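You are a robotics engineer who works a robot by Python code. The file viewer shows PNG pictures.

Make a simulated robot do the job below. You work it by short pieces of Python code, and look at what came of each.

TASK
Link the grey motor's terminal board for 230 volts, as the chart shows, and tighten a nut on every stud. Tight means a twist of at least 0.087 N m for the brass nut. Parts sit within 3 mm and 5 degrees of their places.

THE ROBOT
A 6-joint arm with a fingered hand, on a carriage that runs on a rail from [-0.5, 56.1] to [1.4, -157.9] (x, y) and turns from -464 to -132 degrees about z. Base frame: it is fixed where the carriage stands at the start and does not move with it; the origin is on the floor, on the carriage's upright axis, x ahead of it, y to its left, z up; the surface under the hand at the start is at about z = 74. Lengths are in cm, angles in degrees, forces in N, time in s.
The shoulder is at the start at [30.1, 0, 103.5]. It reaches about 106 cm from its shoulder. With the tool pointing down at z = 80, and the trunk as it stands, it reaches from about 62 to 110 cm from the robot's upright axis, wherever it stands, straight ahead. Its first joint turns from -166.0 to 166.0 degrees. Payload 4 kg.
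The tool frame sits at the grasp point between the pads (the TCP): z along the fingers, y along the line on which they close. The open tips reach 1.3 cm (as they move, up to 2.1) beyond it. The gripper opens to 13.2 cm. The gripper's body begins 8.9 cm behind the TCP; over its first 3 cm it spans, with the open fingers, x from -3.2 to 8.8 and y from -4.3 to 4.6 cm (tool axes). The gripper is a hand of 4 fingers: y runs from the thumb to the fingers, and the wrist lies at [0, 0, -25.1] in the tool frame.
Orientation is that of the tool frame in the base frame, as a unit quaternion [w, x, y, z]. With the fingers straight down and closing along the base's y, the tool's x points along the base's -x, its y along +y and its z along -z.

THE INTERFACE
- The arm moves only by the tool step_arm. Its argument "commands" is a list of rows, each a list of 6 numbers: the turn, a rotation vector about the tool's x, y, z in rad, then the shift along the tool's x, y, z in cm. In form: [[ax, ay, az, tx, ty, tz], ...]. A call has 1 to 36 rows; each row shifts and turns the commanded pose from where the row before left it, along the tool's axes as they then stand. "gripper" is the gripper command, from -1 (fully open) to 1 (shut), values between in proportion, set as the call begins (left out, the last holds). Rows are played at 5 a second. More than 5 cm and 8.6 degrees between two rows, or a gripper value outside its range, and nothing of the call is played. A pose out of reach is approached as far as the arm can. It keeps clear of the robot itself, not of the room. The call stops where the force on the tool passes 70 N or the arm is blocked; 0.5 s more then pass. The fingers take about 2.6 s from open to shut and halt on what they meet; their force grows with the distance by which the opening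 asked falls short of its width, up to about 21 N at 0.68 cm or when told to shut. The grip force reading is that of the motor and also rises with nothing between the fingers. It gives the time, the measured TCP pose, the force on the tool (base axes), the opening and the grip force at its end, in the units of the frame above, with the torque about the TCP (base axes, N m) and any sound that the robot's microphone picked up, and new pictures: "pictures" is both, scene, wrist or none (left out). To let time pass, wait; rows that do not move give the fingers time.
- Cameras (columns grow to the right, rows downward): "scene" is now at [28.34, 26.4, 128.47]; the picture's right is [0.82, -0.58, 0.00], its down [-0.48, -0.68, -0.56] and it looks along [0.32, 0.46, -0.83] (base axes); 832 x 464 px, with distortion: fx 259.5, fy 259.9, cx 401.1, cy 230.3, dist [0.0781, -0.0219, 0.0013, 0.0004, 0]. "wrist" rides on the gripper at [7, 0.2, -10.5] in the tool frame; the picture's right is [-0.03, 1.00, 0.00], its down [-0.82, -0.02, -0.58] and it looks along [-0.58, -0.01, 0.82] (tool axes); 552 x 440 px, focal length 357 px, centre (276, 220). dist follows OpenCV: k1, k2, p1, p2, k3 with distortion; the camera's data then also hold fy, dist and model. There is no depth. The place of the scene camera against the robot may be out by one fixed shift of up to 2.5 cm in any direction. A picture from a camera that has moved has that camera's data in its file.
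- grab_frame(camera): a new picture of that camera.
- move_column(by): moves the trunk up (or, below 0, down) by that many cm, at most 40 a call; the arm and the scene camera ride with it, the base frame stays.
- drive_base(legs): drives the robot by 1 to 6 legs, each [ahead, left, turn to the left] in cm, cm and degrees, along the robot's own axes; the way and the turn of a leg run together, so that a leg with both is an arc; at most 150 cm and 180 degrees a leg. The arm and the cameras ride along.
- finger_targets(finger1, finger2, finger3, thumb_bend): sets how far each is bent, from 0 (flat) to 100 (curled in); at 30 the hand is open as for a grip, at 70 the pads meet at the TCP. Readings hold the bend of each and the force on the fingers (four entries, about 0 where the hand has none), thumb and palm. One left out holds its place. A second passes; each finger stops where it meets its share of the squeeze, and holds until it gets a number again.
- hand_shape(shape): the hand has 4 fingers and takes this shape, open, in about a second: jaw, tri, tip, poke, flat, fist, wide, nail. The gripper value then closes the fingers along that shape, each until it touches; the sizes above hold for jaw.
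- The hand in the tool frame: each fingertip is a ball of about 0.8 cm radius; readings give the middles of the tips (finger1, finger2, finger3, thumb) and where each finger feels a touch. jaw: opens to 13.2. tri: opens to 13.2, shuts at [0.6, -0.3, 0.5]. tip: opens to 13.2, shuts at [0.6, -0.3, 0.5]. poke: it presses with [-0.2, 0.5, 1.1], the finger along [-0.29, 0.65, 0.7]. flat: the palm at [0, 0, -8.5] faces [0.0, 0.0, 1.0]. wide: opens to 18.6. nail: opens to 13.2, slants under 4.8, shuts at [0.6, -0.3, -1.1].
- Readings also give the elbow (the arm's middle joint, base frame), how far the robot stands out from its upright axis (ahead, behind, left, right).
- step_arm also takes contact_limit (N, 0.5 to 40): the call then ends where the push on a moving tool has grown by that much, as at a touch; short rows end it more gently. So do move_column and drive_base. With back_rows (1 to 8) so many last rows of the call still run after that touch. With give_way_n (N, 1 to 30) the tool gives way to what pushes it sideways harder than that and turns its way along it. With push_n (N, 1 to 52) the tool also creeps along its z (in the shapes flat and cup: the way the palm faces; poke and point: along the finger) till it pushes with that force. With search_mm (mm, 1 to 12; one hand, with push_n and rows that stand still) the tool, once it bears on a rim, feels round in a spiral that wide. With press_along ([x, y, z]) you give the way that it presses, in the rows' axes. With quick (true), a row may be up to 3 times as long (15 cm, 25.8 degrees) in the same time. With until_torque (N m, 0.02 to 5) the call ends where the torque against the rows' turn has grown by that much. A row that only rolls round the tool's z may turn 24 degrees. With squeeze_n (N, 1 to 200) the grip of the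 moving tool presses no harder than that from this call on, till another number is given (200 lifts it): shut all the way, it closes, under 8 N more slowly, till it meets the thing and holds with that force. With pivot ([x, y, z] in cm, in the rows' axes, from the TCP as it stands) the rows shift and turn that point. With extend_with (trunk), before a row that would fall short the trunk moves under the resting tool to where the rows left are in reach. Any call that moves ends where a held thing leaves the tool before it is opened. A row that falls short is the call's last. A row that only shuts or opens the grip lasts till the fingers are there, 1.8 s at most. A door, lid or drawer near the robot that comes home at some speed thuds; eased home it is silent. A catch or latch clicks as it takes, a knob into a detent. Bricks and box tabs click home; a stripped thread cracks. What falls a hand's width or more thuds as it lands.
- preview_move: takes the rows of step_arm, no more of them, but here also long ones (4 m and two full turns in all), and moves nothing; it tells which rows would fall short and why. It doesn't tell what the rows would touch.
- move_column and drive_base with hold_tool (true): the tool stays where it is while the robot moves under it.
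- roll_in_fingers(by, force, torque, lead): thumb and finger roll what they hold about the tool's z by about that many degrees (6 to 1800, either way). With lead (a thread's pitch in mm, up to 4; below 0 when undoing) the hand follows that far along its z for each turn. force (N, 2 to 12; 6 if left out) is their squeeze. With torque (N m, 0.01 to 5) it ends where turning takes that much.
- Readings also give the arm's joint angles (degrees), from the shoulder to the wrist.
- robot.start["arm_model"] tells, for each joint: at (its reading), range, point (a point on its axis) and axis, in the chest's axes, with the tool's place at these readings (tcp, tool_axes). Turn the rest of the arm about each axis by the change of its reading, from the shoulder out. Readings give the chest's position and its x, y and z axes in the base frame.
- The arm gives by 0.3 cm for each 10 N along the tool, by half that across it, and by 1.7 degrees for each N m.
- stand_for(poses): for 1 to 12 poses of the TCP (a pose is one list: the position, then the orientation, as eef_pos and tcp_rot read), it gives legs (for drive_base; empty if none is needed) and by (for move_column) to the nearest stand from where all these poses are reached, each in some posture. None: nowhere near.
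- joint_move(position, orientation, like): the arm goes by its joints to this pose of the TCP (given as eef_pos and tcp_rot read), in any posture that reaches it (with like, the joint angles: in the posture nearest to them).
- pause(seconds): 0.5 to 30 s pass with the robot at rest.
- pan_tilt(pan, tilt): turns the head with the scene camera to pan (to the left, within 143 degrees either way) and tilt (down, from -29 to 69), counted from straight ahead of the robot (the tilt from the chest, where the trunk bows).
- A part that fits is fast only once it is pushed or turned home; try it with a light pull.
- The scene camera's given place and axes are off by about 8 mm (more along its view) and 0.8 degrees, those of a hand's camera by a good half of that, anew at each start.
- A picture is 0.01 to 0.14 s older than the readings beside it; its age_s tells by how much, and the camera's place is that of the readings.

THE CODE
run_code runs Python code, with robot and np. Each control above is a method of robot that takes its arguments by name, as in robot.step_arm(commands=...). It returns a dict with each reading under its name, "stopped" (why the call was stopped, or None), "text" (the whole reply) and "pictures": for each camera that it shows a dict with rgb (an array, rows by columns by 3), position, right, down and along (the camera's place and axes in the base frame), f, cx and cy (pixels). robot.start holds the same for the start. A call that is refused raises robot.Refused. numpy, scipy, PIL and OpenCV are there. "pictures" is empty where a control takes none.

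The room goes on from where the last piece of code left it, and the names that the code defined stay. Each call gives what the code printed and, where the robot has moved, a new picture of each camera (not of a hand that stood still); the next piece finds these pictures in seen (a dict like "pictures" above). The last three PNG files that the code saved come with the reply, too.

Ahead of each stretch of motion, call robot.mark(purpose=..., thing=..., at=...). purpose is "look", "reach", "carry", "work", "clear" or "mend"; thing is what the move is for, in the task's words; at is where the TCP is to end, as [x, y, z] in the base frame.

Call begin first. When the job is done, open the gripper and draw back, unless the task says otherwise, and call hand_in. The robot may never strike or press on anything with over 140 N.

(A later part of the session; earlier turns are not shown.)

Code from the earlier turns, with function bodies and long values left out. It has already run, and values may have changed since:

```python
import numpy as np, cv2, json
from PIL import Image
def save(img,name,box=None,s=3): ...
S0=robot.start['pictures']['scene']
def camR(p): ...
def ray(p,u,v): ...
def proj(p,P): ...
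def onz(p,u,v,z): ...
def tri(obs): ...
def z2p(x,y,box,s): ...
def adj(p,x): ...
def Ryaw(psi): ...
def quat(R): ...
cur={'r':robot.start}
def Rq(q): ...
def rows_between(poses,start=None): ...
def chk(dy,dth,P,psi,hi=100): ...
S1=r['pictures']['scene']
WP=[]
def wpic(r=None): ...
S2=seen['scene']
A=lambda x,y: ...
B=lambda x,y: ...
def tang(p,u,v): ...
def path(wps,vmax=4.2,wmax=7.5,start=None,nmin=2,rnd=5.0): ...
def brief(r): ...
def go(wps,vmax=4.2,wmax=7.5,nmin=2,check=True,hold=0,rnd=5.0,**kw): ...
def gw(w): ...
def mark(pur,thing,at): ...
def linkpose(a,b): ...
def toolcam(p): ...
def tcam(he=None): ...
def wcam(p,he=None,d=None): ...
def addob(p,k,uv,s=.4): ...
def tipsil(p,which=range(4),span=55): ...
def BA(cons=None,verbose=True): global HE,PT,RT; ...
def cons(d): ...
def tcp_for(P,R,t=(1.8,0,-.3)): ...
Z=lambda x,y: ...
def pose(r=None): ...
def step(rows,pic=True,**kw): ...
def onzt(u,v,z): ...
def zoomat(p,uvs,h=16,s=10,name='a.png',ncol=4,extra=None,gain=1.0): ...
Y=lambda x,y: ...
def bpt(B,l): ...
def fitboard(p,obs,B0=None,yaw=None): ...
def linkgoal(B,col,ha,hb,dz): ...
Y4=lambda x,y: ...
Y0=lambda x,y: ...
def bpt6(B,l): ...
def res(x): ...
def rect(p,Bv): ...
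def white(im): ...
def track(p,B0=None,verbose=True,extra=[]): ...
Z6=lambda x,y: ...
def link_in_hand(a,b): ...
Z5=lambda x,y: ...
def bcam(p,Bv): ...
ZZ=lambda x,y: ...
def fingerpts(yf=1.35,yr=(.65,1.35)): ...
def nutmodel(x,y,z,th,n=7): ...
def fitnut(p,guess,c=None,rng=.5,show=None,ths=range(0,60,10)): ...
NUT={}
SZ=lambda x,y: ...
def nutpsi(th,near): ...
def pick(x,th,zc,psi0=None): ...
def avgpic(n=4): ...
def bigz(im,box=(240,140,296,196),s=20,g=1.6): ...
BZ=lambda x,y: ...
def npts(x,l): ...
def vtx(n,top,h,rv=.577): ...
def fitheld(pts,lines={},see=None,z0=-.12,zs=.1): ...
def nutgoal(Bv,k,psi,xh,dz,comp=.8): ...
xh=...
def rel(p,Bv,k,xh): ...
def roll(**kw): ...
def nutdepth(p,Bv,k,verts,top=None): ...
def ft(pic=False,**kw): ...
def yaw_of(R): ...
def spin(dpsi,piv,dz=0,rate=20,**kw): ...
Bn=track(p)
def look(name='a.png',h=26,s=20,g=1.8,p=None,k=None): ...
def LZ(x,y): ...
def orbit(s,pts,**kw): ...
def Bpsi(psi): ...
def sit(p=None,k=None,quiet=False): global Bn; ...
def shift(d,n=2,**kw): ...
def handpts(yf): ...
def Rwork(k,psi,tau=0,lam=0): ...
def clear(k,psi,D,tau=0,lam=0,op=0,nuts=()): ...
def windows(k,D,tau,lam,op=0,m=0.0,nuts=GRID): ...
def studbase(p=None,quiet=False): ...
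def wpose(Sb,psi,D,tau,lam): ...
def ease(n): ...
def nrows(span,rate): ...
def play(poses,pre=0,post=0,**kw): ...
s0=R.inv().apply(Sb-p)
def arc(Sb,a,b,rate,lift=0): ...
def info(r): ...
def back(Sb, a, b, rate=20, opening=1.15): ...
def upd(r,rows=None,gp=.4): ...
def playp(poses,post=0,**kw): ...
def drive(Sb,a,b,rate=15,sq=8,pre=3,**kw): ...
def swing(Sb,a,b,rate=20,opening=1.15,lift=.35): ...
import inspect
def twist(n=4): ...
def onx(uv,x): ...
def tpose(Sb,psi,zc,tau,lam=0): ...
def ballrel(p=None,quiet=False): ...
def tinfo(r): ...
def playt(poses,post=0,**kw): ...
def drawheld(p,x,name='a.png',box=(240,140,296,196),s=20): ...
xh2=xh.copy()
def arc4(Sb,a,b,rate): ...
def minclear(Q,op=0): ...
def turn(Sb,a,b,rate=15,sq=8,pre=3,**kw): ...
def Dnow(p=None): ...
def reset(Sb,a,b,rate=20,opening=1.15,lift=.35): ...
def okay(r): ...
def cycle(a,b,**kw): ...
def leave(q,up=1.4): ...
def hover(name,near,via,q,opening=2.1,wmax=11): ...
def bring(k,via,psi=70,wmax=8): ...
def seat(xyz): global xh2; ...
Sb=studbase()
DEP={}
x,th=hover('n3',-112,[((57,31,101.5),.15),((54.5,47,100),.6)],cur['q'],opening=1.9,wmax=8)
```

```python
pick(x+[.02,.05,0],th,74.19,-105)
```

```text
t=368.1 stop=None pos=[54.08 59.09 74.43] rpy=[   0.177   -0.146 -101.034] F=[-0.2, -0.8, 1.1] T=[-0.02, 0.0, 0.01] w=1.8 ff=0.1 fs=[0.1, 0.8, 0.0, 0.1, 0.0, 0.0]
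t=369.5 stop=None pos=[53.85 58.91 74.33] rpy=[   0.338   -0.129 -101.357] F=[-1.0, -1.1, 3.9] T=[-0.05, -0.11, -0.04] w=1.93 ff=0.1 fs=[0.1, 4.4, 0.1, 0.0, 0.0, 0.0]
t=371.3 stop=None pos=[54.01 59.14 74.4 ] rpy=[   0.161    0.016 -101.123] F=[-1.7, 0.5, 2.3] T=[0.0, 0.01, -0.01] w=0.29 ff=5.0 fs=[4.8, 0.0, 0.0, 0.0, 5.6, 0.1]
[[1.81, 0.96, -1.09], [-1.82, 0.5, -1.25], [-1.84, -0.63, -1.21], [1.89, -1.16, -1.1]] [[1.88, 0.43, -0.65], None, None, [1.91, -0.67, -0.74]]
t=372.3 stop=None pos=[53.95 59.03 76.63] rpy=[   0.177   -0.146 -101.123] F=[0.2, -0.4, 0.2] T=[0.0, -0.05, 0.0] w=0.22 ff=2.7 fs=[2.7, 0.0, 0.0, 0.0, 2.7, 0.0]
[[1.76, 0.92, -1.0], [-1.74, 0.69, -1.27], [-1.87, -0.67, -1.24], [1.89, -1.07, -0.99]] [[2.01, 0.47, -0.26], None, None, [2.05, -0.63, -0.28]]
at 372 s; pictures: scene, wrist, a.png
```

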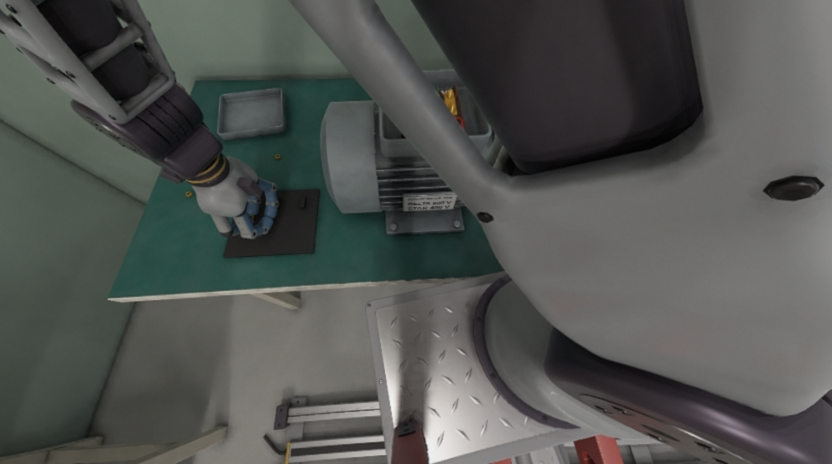

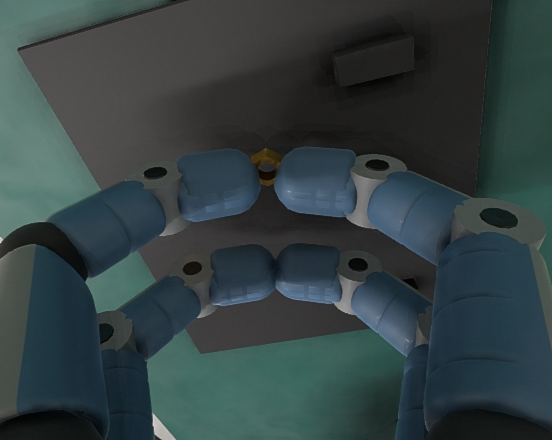

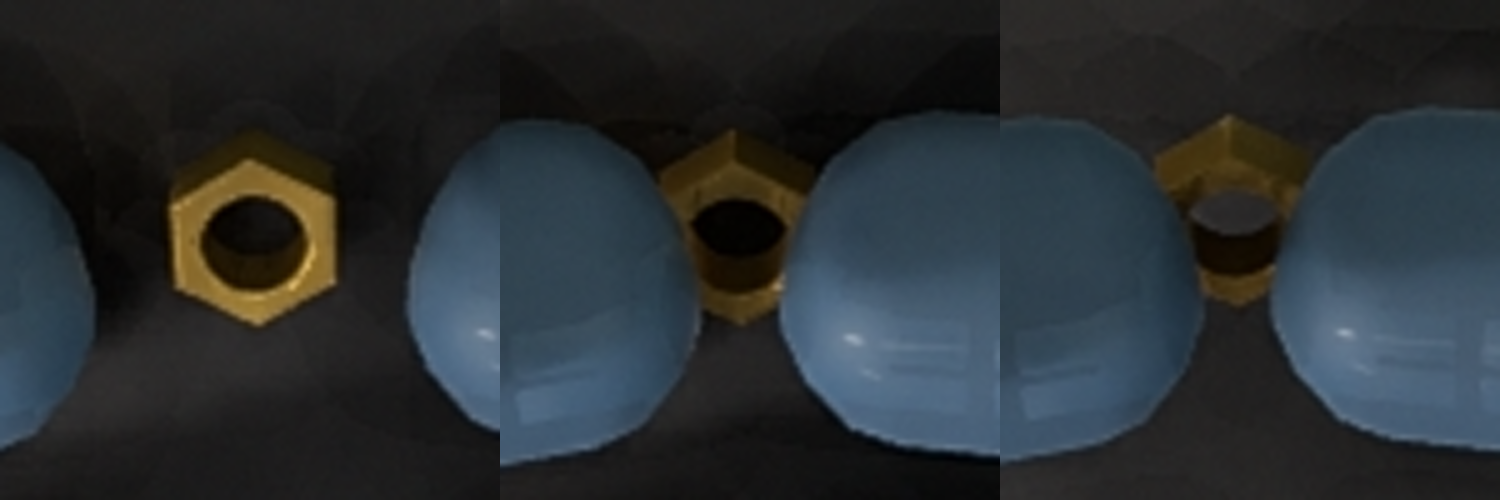

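```python
bring('W1',[((55,49,100),.52)])
```

```text
t=377.4 stop=None pos=[59.96 25.72 98.31] rpy=[ 2.007 -5.329 70.088] F=[0.1, -0.3, -0.4] T=[0.01, -0.03, 0.03] w=0.13 ff=2.8 fs=[3.4, 0.0, 0.1, 0.1, 3.5, 0.0]
[[1.76, 0.92, -1.0], [-1.76, 0.68, -1.08], [-1.82, -0.61, -1.22], [1.89, -1.07, -0.99]] [[2.1, 0.39, -0.31], None, None, [2.01, -0.57, -0.31]]
  stud in tool [ 1.902 -0.079  0.655] board [60.794 26.765 97.515  0.167]
nut bottom rel. stud top [0.037 0.001 0.772] stud in tool [ 1.902 -0.079  0.655]
at 377 s; pictures: scene, wrist, a.png
```

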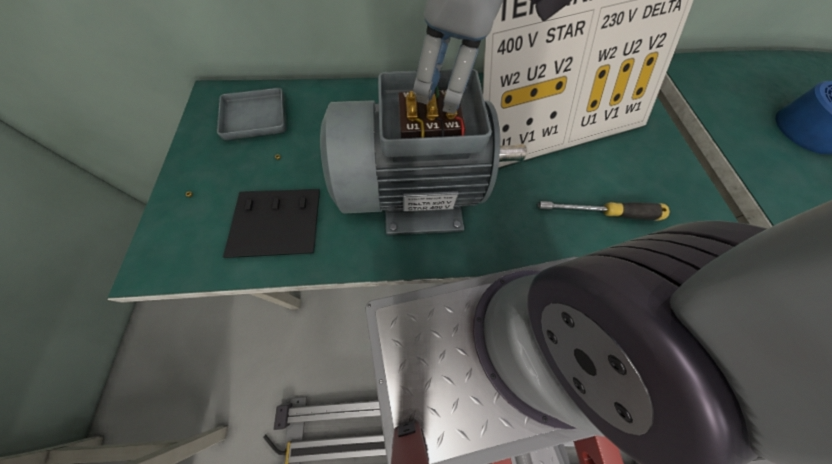

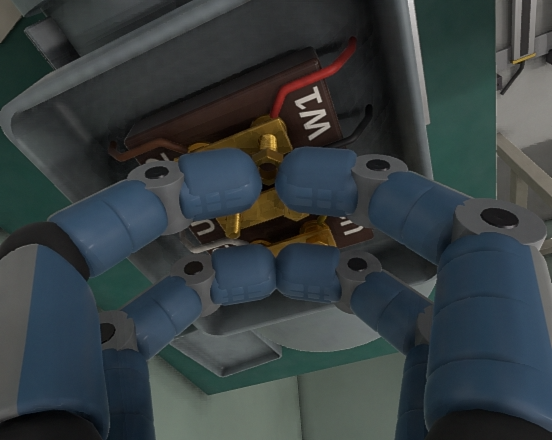

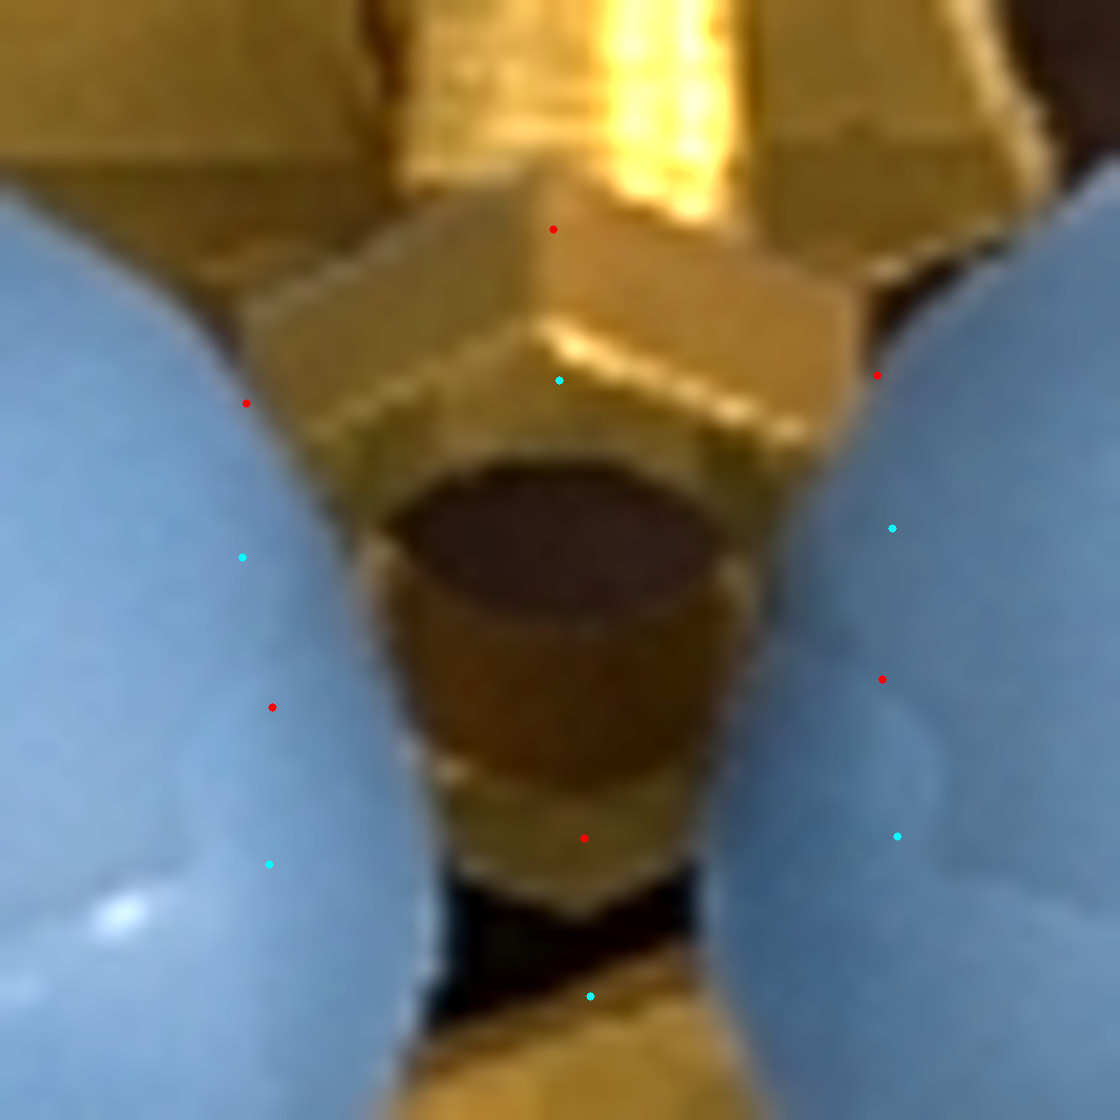

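```python
xf=fitheld({('F',1):(545,320),('F',0):(548,155),('Rr',1):(578,915),('FR',0):(865,290),('FL',0):(240,315)},z0=0.0,zs=.05)
r=seat(xf[:3])
Sb=studbase()
```

```text
held [ 1.925 -0.1   -0.012  1.12  10.283  0.331] rms 0.17
nut bottom rel. stud top [ 0.01  -0.092  0.661] stud in tool [ 1.902 -0.079  0.655]
t=379.0 stop=None pos=[59.93 25.86 97.1 ] rpy=[ 1.854 -5.353 69.935] F=[-1.2, 0.7, 0.5] T=[-0.02, 0.02, -0.04] w=0.13 ff=3.0 fs=[3.9, 0.0, 0.0, 0.0, 2.7, 0.0]
[[1.74, 1.05, -1.01], [-1.76, 0.68, -1.08], [-1.82, -0.61, -1.22], [1.91, -1.07, -1.0]] [[2.18, 0.38, -0.28], None, None, [2.14, -0.66, -0.29]]
  stud in tool [ 1.878 -0.044 -0.504] board [60.754 26.755 97.489  0.263]
nut bottom rel. stud top [ 0.038 -0.015 -0.496] stud in tool [ 1.878 -0.044 -0.504]
  stud in tool [ 1.878 -0.044 -0.504] board [60.754 26.755 97.489  0.263]
at 379 s; pictures: scene, wrist, a.png
```

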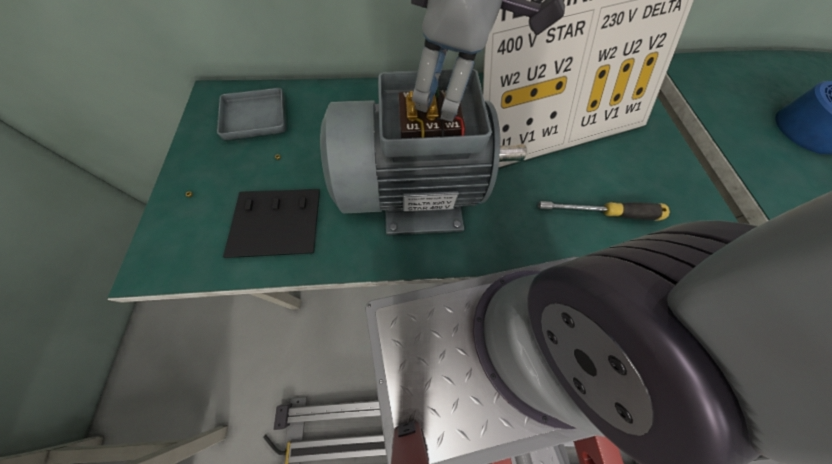

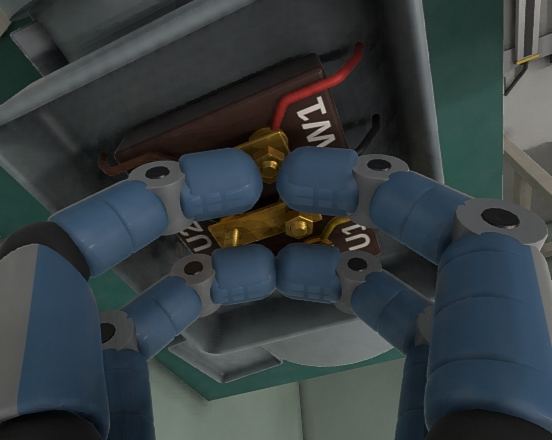

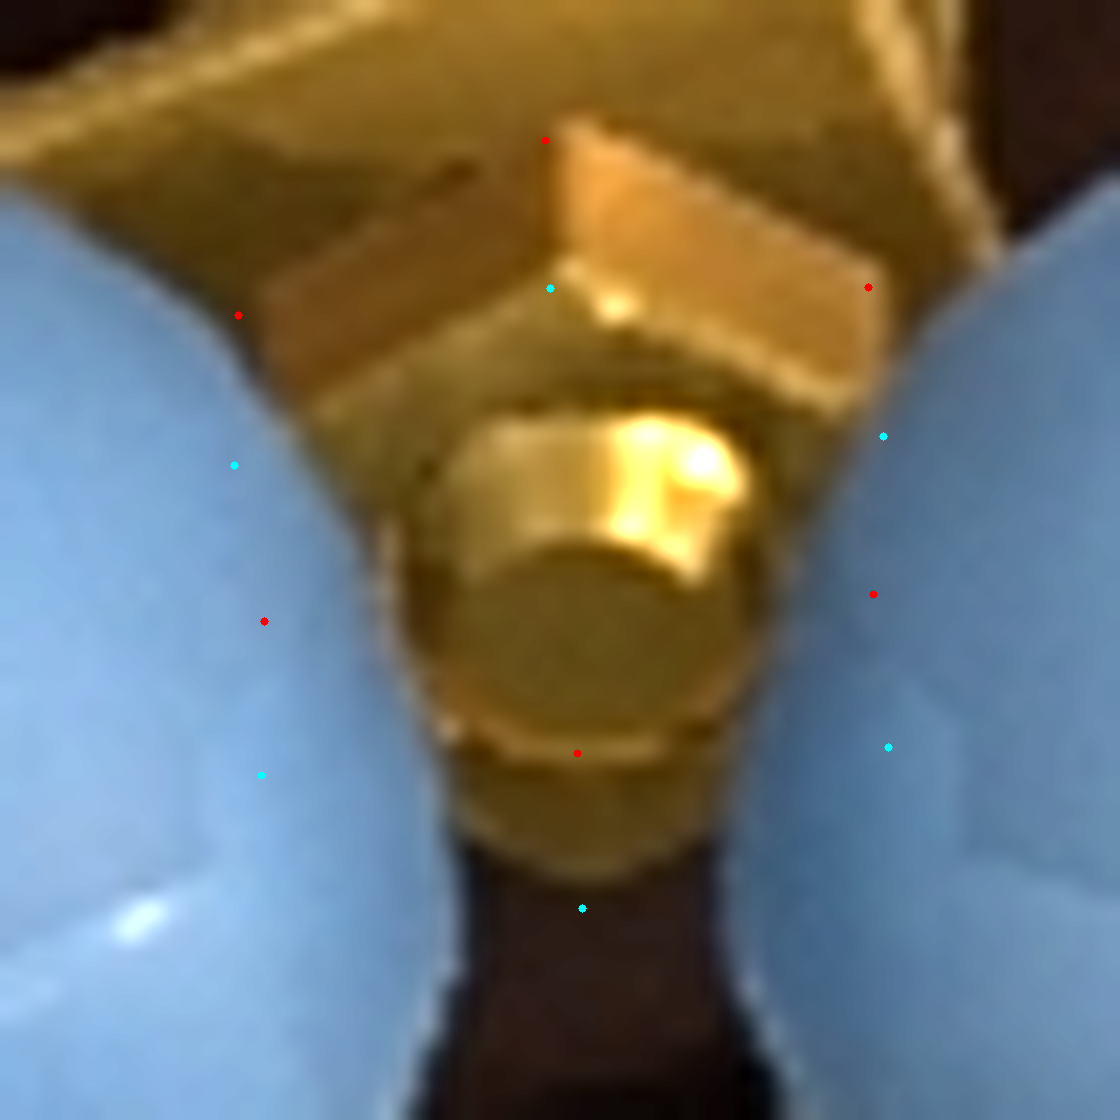

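```python
mark('work','nut on stud W1',pose()[0])
Sb[2]=97.42
r=turn(Sb,(70,.38,8,0),(-230,.5,9,1),pre=2);Dnow();look()
```

```text
clear 0.12
t=384.2 stop=None pos=[58.01 25.32 97.03] rpy=[ -0.732  -8.803 130.37 ] F=[-4.3, -0.6, 7.6] T=[-0.13, -0.08, -0.08] w=0.18 ff=7.6 fs=[11.5, 0.0, 0.0, 0.0, 9.4, 0.0]
   tips [1.81, 0.9, -1.1] [1.93, -1.03, -1.13] touch [[1.99, 0.35, -0.34], None, None, [2.05, -0.61, -0.38]] twist -0.010
  nails rel stud [-0.022  0.016 -0.471]
at 384 s; pictures: scene, wrist, a.png
```

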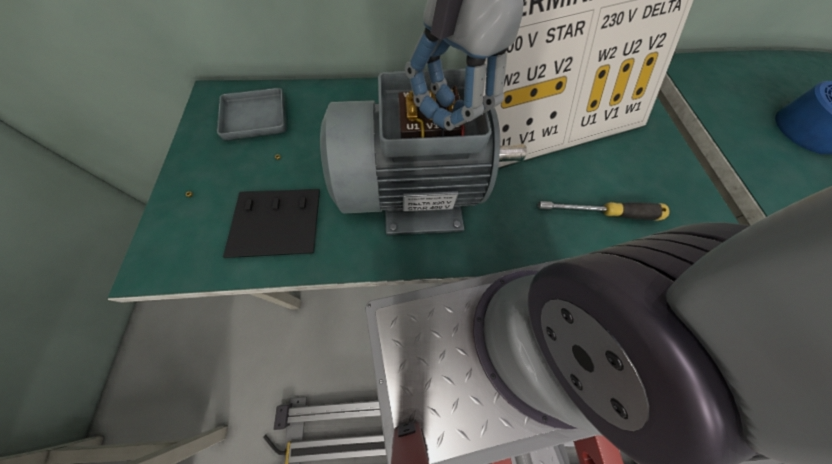

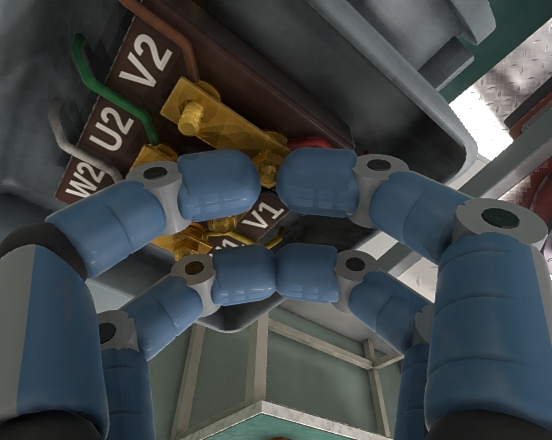

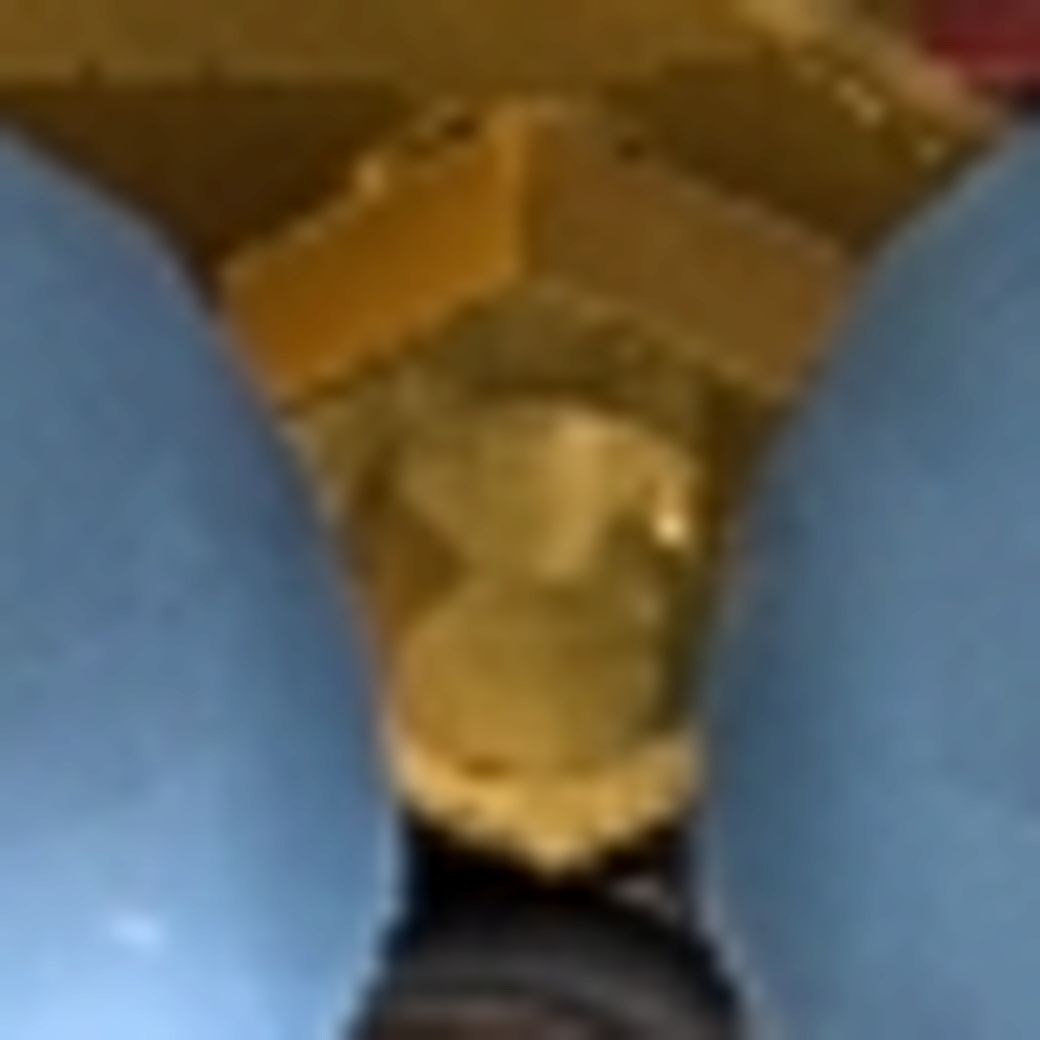

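```python
DEP['W1']=nutdepth(WP[-1],Bn,'W1',[LZ(522,272),LZ(555,875)],LZ(532,675))
G={'n5':np.array([71.55,59.33,74.45]),'n1':np.array([61.9,76.35,74.45])}
for k,g in G.items():
    L=[]
    for i,w in enumerate(WP):
        if 'tp' not in w: continue
        c=wcam(w);v=g-c['position']
        if v@c['along']<5:continue
        uv=proj(c,g)[0]
        if 8<uv[0]<544 and 8<uv[1]<432:
            pa=w['rgb'][int(uv[1])-7:int(uv[1])+8,int(uv[0])-7:int(uv[0])+8].astype(int)
            n=((pa[...,0]-pa[...,2])>45).sum()
            if 5<n<150:L.append((round(float(np.linalg.norm(v)),1),i,uv.round(0),int(n)))
    L.sort(key=lambda a:a[0]);print(k,L[:8])
    for _,i,uv,n in L[:4]: print(i,fitnut(WP[i],g,rng=.8))
    if L:
        ims=[]
        for _,i,uv,n in L[:4]:
            u,v=int(uv[0]),int(uv[1]);im=cv2.copyMakeBorder(WP[i]['rgb'],20,20,20,20,0);ims.append(bigz(im,(u+5,v+5,u+35,v+35),10,1.3))
        Image.fromarray(np.hstack(ims)).save(k+'.png')
```

```text
nut top z -0.237 flat normal 39.7 rms 0.12 off [-0.39   0.769]
n5 [(26.8, 3, array([142., 408.]), 66), (69.3, 1, array([394., 195.]), 16)]
3 (array([71.78 , 59.591, 74.45 ]), np.float64(27.029949072239347), np.float64(0.47501617670059204))
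1 (array([71.616, 59.662, 74.45 ]), np.float64(17.97479927100319), np.float64(0.1689630150794983))
n1 [(26.5, 31, array([363., 410.]), 86), (26.9, 34, array([356., 404.]), 102), (60.3, 38, array([544., 256.]), 15), (60.4, 37, array([543., 256.]), 16), (60.8, 36, array([541., 252.]), 13), (61.1, 101, array([391., 348.]), 19), (61.3, 70, array([380., 345.]), 18), (61.3, 72, array([380., 347.]), 21)]
31 (array([62.098, 76.476, 74.45 ]), np.float64(40.70714641446674), np.float64(0.39173024892807007))
34 (array([62.215, 76.513, 74.45 ]), np.float64(36.59645897749946), np.float64(0.3948391377925873))
38 (array([61.784, 76.983, 74.45 ]), np.float64(34.896642035467096), np.float64(0.1570408195257187))
37 (array([61.727, 76.519, 74.45 ]), np.float64(34.11013686230031), np.float64(0.11787312477827072))
at 384 s; pictures: n5.png, n1.png
```

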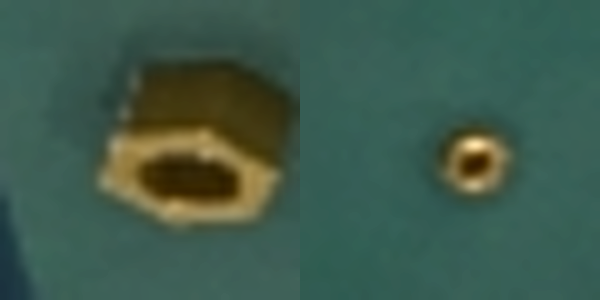

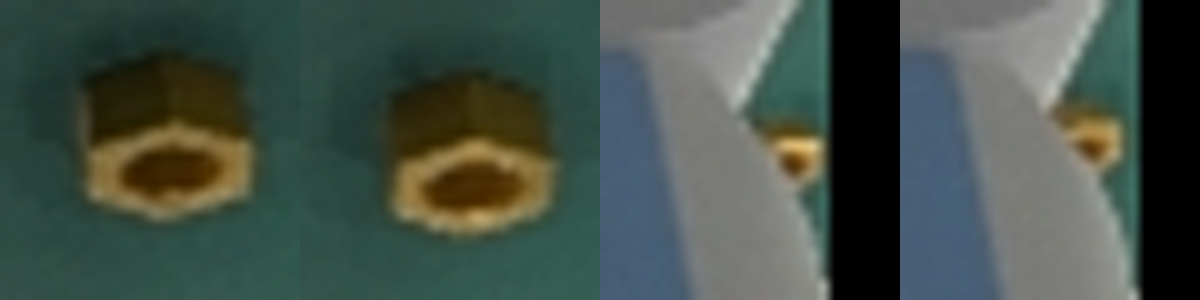

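```python
NUT['n5']=(np.array([71.55,59.4,74.45]),27.);NUT['n1']=(np.array([61.9,76.3,74.45]),38.5)
x,th=hover('n5',-183,[((60,30,101.5),.15),((68,50,99),.7)],cur['q'],opening=2.1,wmax=8)
```

```text
t=385.4 stop=None pos=[57.99 25.25 98.14] rpy=[ -0.95   -9.154 130.389] F=[0.5, -0.2, 0.0] T=[0.04, -0.02, -0.01] w=0.98 ff=0.1 fs=[0.0, 0.0, 0.0, 0.0, 0.0, 0.1]
t=389.1 stop=None pos=[69.74 59.5  75.55] rpy=[  0.118  -0.111 176.907] F=[0.3, 0.0, -0.7] T=[0.0, 0.0, 0.02] w=1.91 ff=0.1 fs=[0.0, 0.0, 0.1, 0.0, 0.1, 0.1]
[71.19  59.528 74.45 ] 25.668364567685657 0.9968335628509521
at 389 s; pictures: scene, wrist, a.png
```

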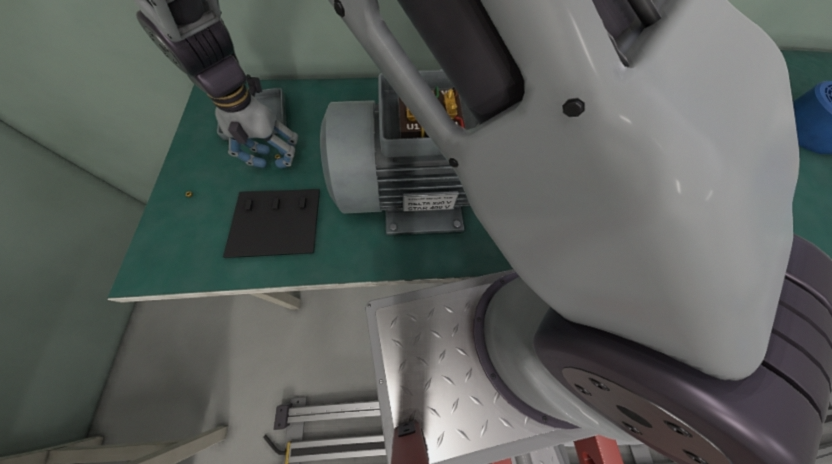

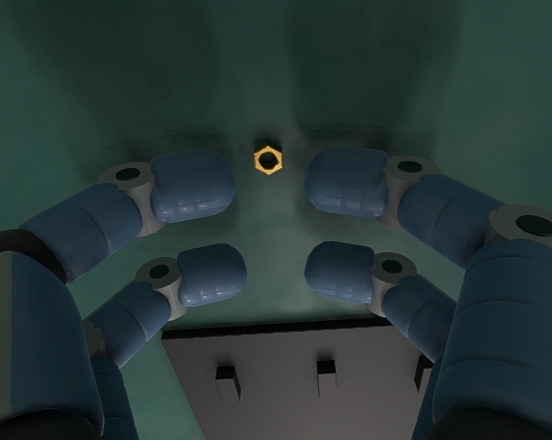

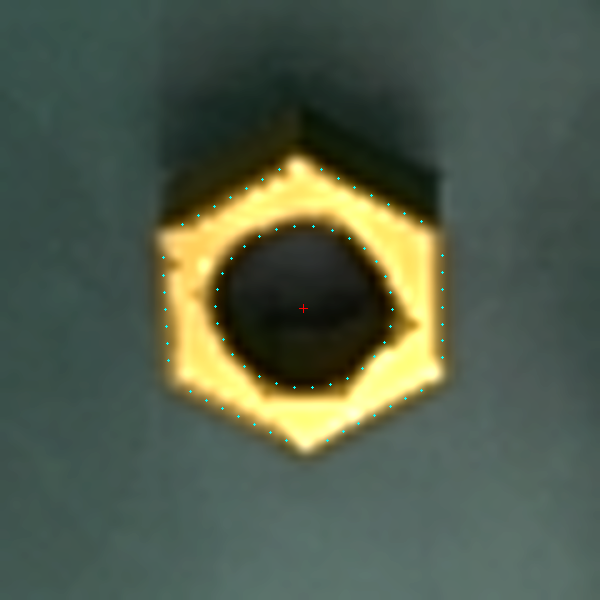

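```python
pick(x,th,73.7,-183)
```

```text
t=389.9 stop=None pos=[69.48 59.63 73.77] rpy=[  0.119  -0.11  175.758] F=[0.0, 0.7, 0.6] T=[-0.01, 0.0, 0.0] w=1.91 ff=0.0 fs=[0.0, 0.0, 0.1, 0.0, 0.0, 0.0]
t=391.1 stop=None pos=[69.43 59.56 73.66] rpy=[  0.115   0.004 175.758] F=[-0.1, 0.0, 1.8] T=[-0.04, -0.01, -0.02] w=2.14 ff=0.0 fs=[0.8, 0.7, 0.4, 0.0, 0.5, 0.0]
t=392.7 stop=None pos=[69.43 59.55 73.61] rpy=[  0.115   0.004 175.758] F=[-0.1, 0.0, 2.5] T=[-0.05, -0.04, -0.01] w=0.44 ff=5.5 fs=[4.4, 0.0, 0.0, 0.1, 4.6, 0.0]
[[1.81, 0.98, -1.19], [-1.81, 0.58, -1.21], [-1.81, -0.61, -1.22], [1.81, -1.13, -1.2]] [[1.91, 0.35, -0.79], None, None, [1.91, -0.59, -0.77]]
t=393.7 stop=None pos=[69.32 59.6  75.84] rpy=[  0.119  -0.11  175.758] F=[-0.6, -0.9, 0.4] T=[0.01, 0.0, -0.02] w=0.34 ff=5.4 fs=[3.5, 0.0, 0.0, 0.1, 3.3, 0.0]
[[1.81, 0.96, -1.1], [-1.81, 0.58, -1.21], [-1.81, -0.61, -1.22], [1.86, -1.09, -1.16]] [[2.04, 0.41, -0.5], None, None, [1.97, -0.64, -0.46]]
at 394 s; pictures: scene, wrist, a.png
```

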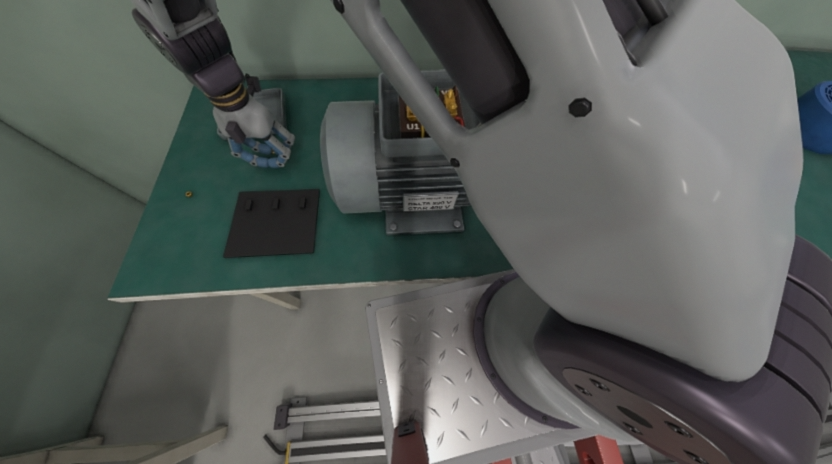

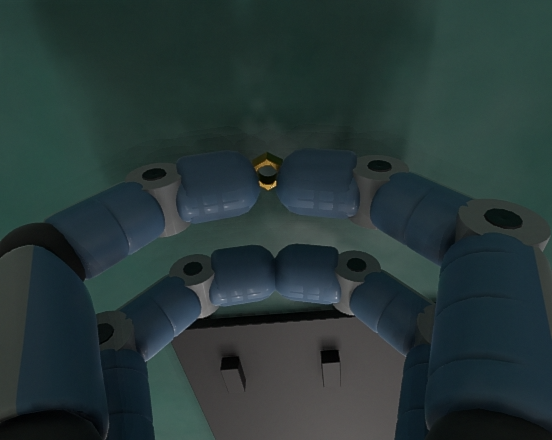

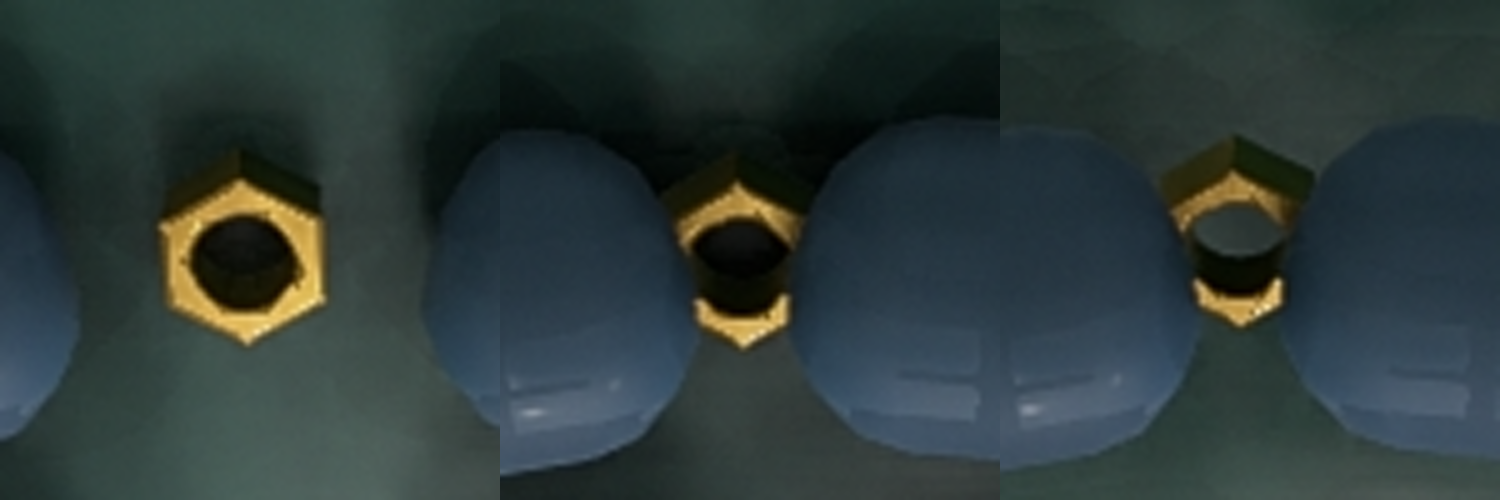

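```python
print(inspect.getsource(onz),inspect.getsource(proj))
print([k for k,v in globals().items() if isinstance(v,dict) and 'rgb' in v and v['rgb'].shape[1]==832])
sc=seen['scene'];print({k:v for k,v in sc.items() if k!='rgb'})
for uv in[(498,167),(647,126)]:print(onz(sc,uv,74))
A=onz(sc,(498,167),74)
for h in(10,20,30,35):print(h,proj(sc,np.ravel(A)+[0,0,h]))
s0=robot.start['pictures']['scene'];save(s0['rgb'],'a.png',None,1)
```

```text
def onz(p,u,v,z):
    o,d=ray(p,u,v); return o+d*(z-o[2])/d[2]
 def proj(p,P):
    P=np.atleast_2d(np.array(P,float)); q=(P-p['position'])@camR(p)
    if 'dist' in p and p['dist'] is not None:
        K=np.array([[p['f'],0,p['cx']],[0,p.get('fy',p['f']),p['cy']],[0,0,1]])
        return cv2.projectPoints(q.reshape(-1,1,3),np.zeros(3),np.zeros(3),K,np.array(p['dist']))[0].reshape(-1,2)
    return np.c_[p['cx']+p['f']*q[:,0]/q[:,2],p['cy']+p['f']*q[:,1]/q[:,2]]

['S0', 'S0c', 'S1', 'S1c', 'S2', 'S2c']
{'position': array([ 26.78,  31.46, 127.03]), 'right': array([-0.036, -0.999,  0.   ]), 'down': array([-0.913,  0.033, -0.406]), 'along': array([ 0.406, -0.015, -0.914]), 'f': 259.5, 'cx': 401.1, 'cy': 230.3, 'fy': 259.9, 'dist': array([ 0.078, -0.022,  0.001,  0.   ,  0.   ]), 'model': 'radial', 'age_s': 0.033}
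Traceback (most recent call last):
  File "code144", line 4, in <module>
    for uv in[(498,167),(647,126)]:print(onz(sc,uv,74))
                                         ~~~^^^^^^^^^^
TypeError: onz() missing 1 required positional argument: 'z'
at 394 s; pictures: none, as the robot has not moved
```

```python
for uv in[(498,167),(647,126)]:print(onz(sc,*uv,74))
A=onz(sc,498,167,74)
for h in(10,20,30,35):print(h,proj(sc,A+[0,0,h]))
for n in['S0','S1','S2']:print(n,globals()[n]['position'],globals()[n]['along'])
Image.fromarray(np.vstack([S0['rgb'],S1['rgb'],S2['rgb']])).save('a.png')
```

```text
[66.58   6.098 74.   ]
[ 77.302 -33.192  74.   ]
10 [[514.682 136.828]]
20 [[538.578  93.859]]
30 [[575.246  28.005]]
35 [[601.358 -19.227]]
S0 [ 28.34  26.4  128.47] [ 0.323  0.455 -0.83 ]
S1 [ 30.3   17.46 127.04] [ 0.397 -0.085 -0.914]
S2 [ 26.77  31.46 127.04] [ 0.406 -0.015 -0.914]
at 394 s; pictures: a.png
```

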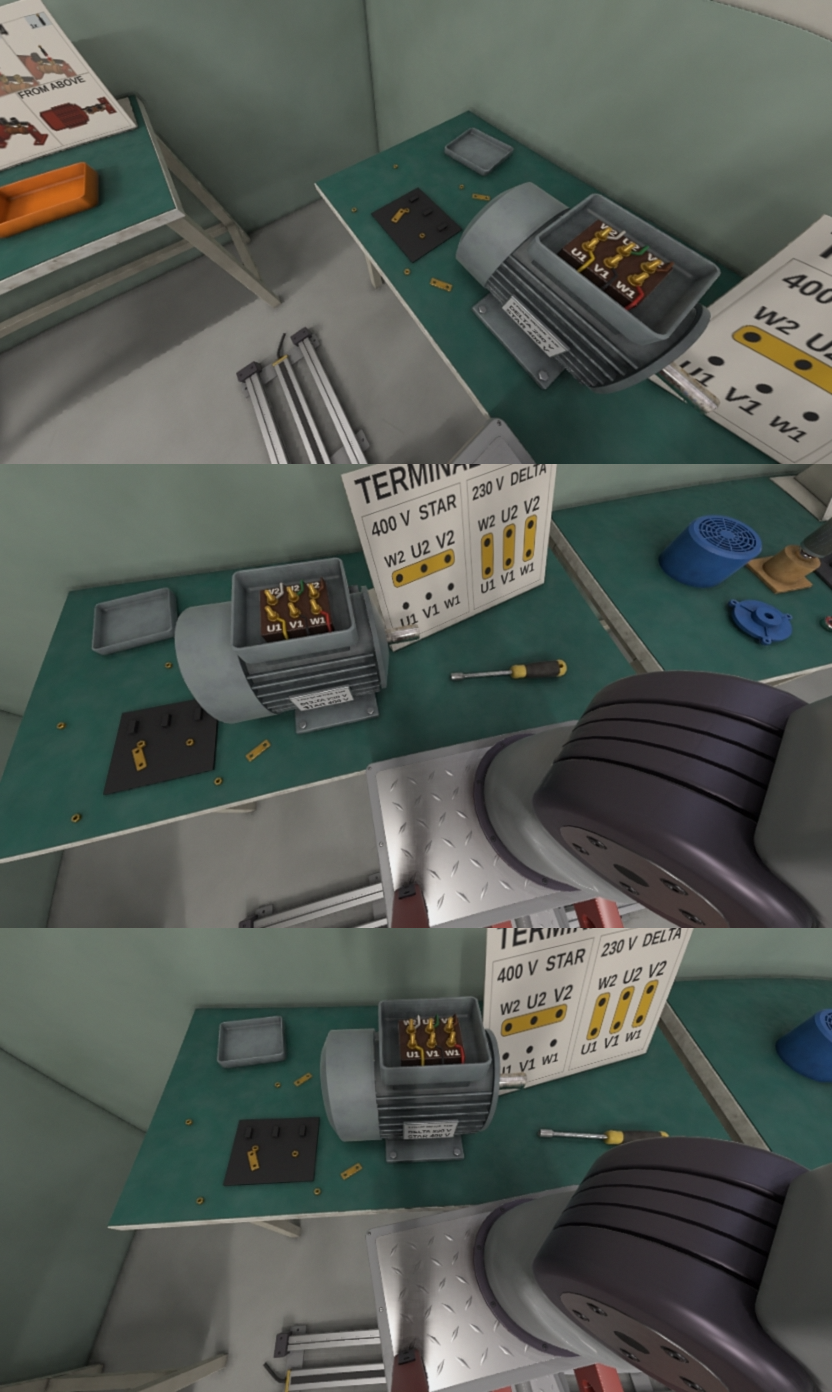

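```python
bring('V2',[((68,48,100),.55)],wmax=11)
```

```text
t=399.3 stop=None pos=[62.88 25.61 98.1 ] rpy=[ 1.472 -5.089 70.05 ] F=[0.3, 0.4, 0.9] T=[-0.02, 0.02, -0.01] w=0.28 ff=4.9 fs=[4.2, 0.0, 0.1, 0.1, 3.8, 0.0]
[[1.67, 1.09, -1.1], [-1.81, 0.58, -1.21], [-1.81, -0.61, -1.22], [1.86, -1.09, -1.16]] [[2.02, 0.38, -0.39], None, None, [1.97, -0.62, -0.4]]
  stud in tool [ 1.82  -0.004  0.597] board [60.801 26.822 97.5    0.13 ]
nut bottom rel. stud top [ 0.078 -0.095  0.705] stud in tool [ 1.82  -0.004  0.597]
at 399 s; pictures: scene, wrist, a.png
```

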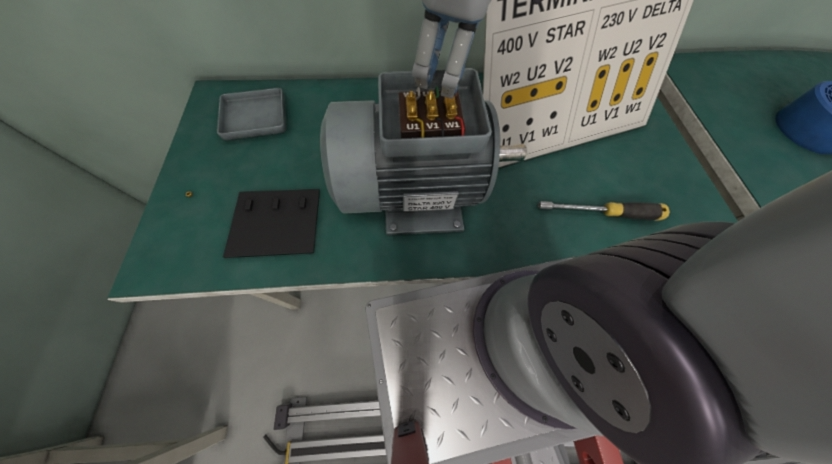

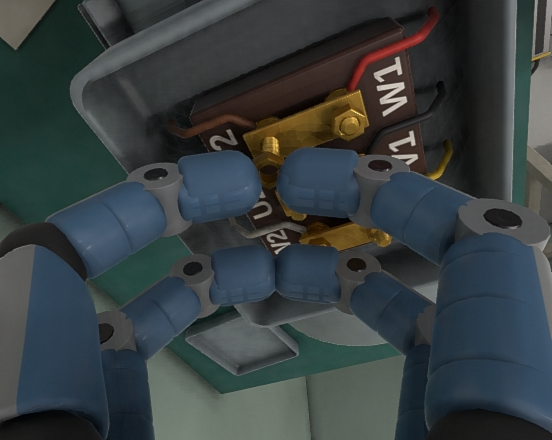

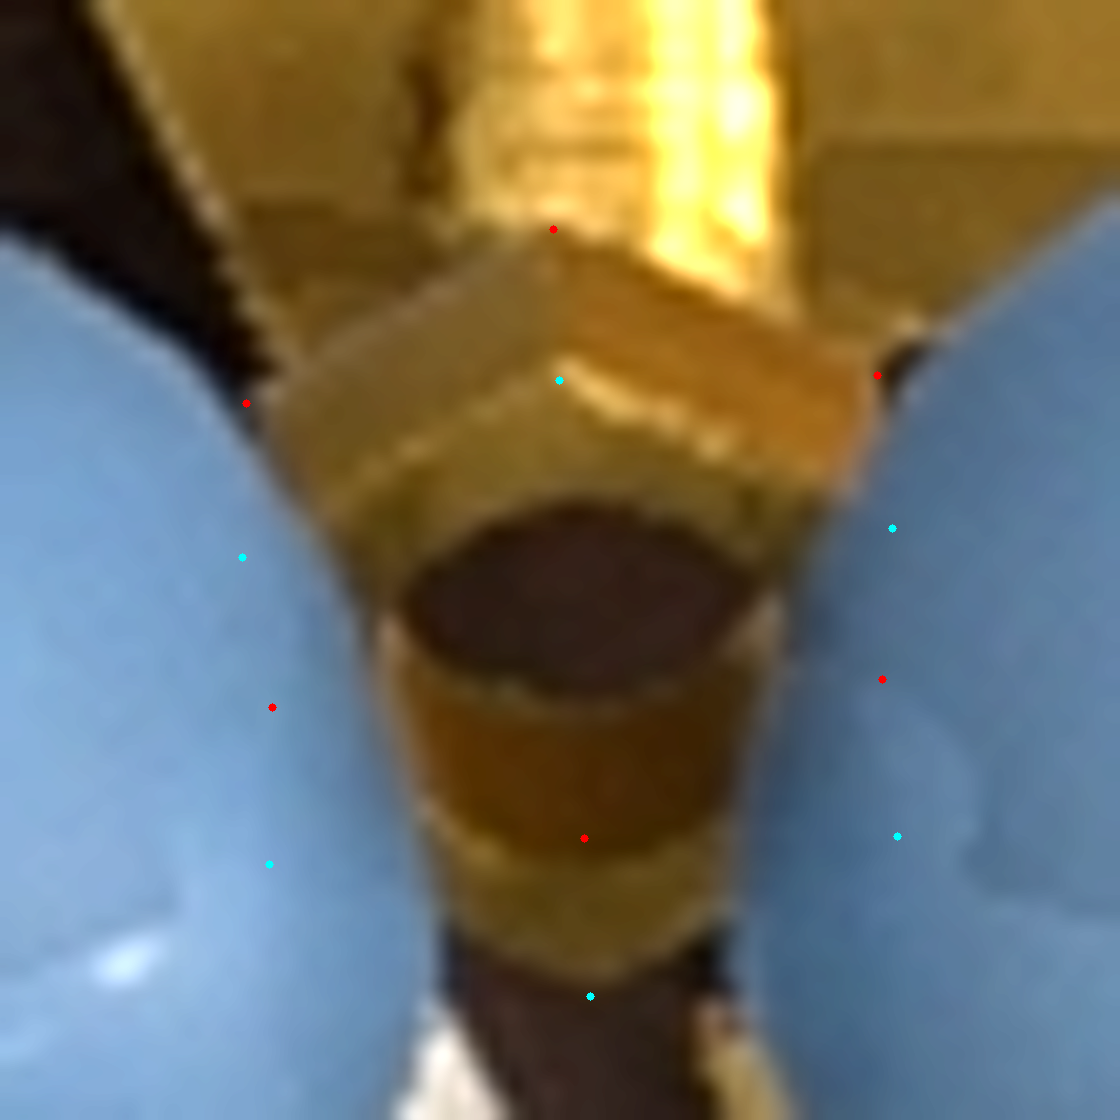

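```python
r=seat([1.83,-.085,-.1])
Sb=studbase()
```

```text
nut bottom rel. stud top [ 0.07  -0.103  0.691] stud in tool [ 1.82  -0.004  0.597]
t=400.9 stop=None pos=[62.8  25.64 97.05] rpy=[ 1.413 -5.18  69.892] F=[-0.1, 0.0, -0.3] T=[-0.02, 0.03, 0.01] w=0.28 ff=5.4 fs=[4.3, 0.0, 0.0, 0.0, 4.0, 0.0]
[[1.67, 1.09, -1.1], [-1.81, 0.58, -1.21], [-1.81, -0.61, -1.22], [1.86, -1.09, -1.16]] [[1.95, 0.43, -0.37], None, None, [2.0, -0.56, -0.42]]
  stud in tool [ 1.762 -0.043 -0.522] board [60.797 26.825 97.408  0.292]
nut bottom rel. stud top [ 0.017 -0.038 -0.427] stud in tool [ 1.762 -0.043 -0.522]
  stud in tool [ 1.762 -0.043 -0.522] board [60.797 26.825 97.408  0.292]
at 401 s; pictures: scene, wrist, a.png
```

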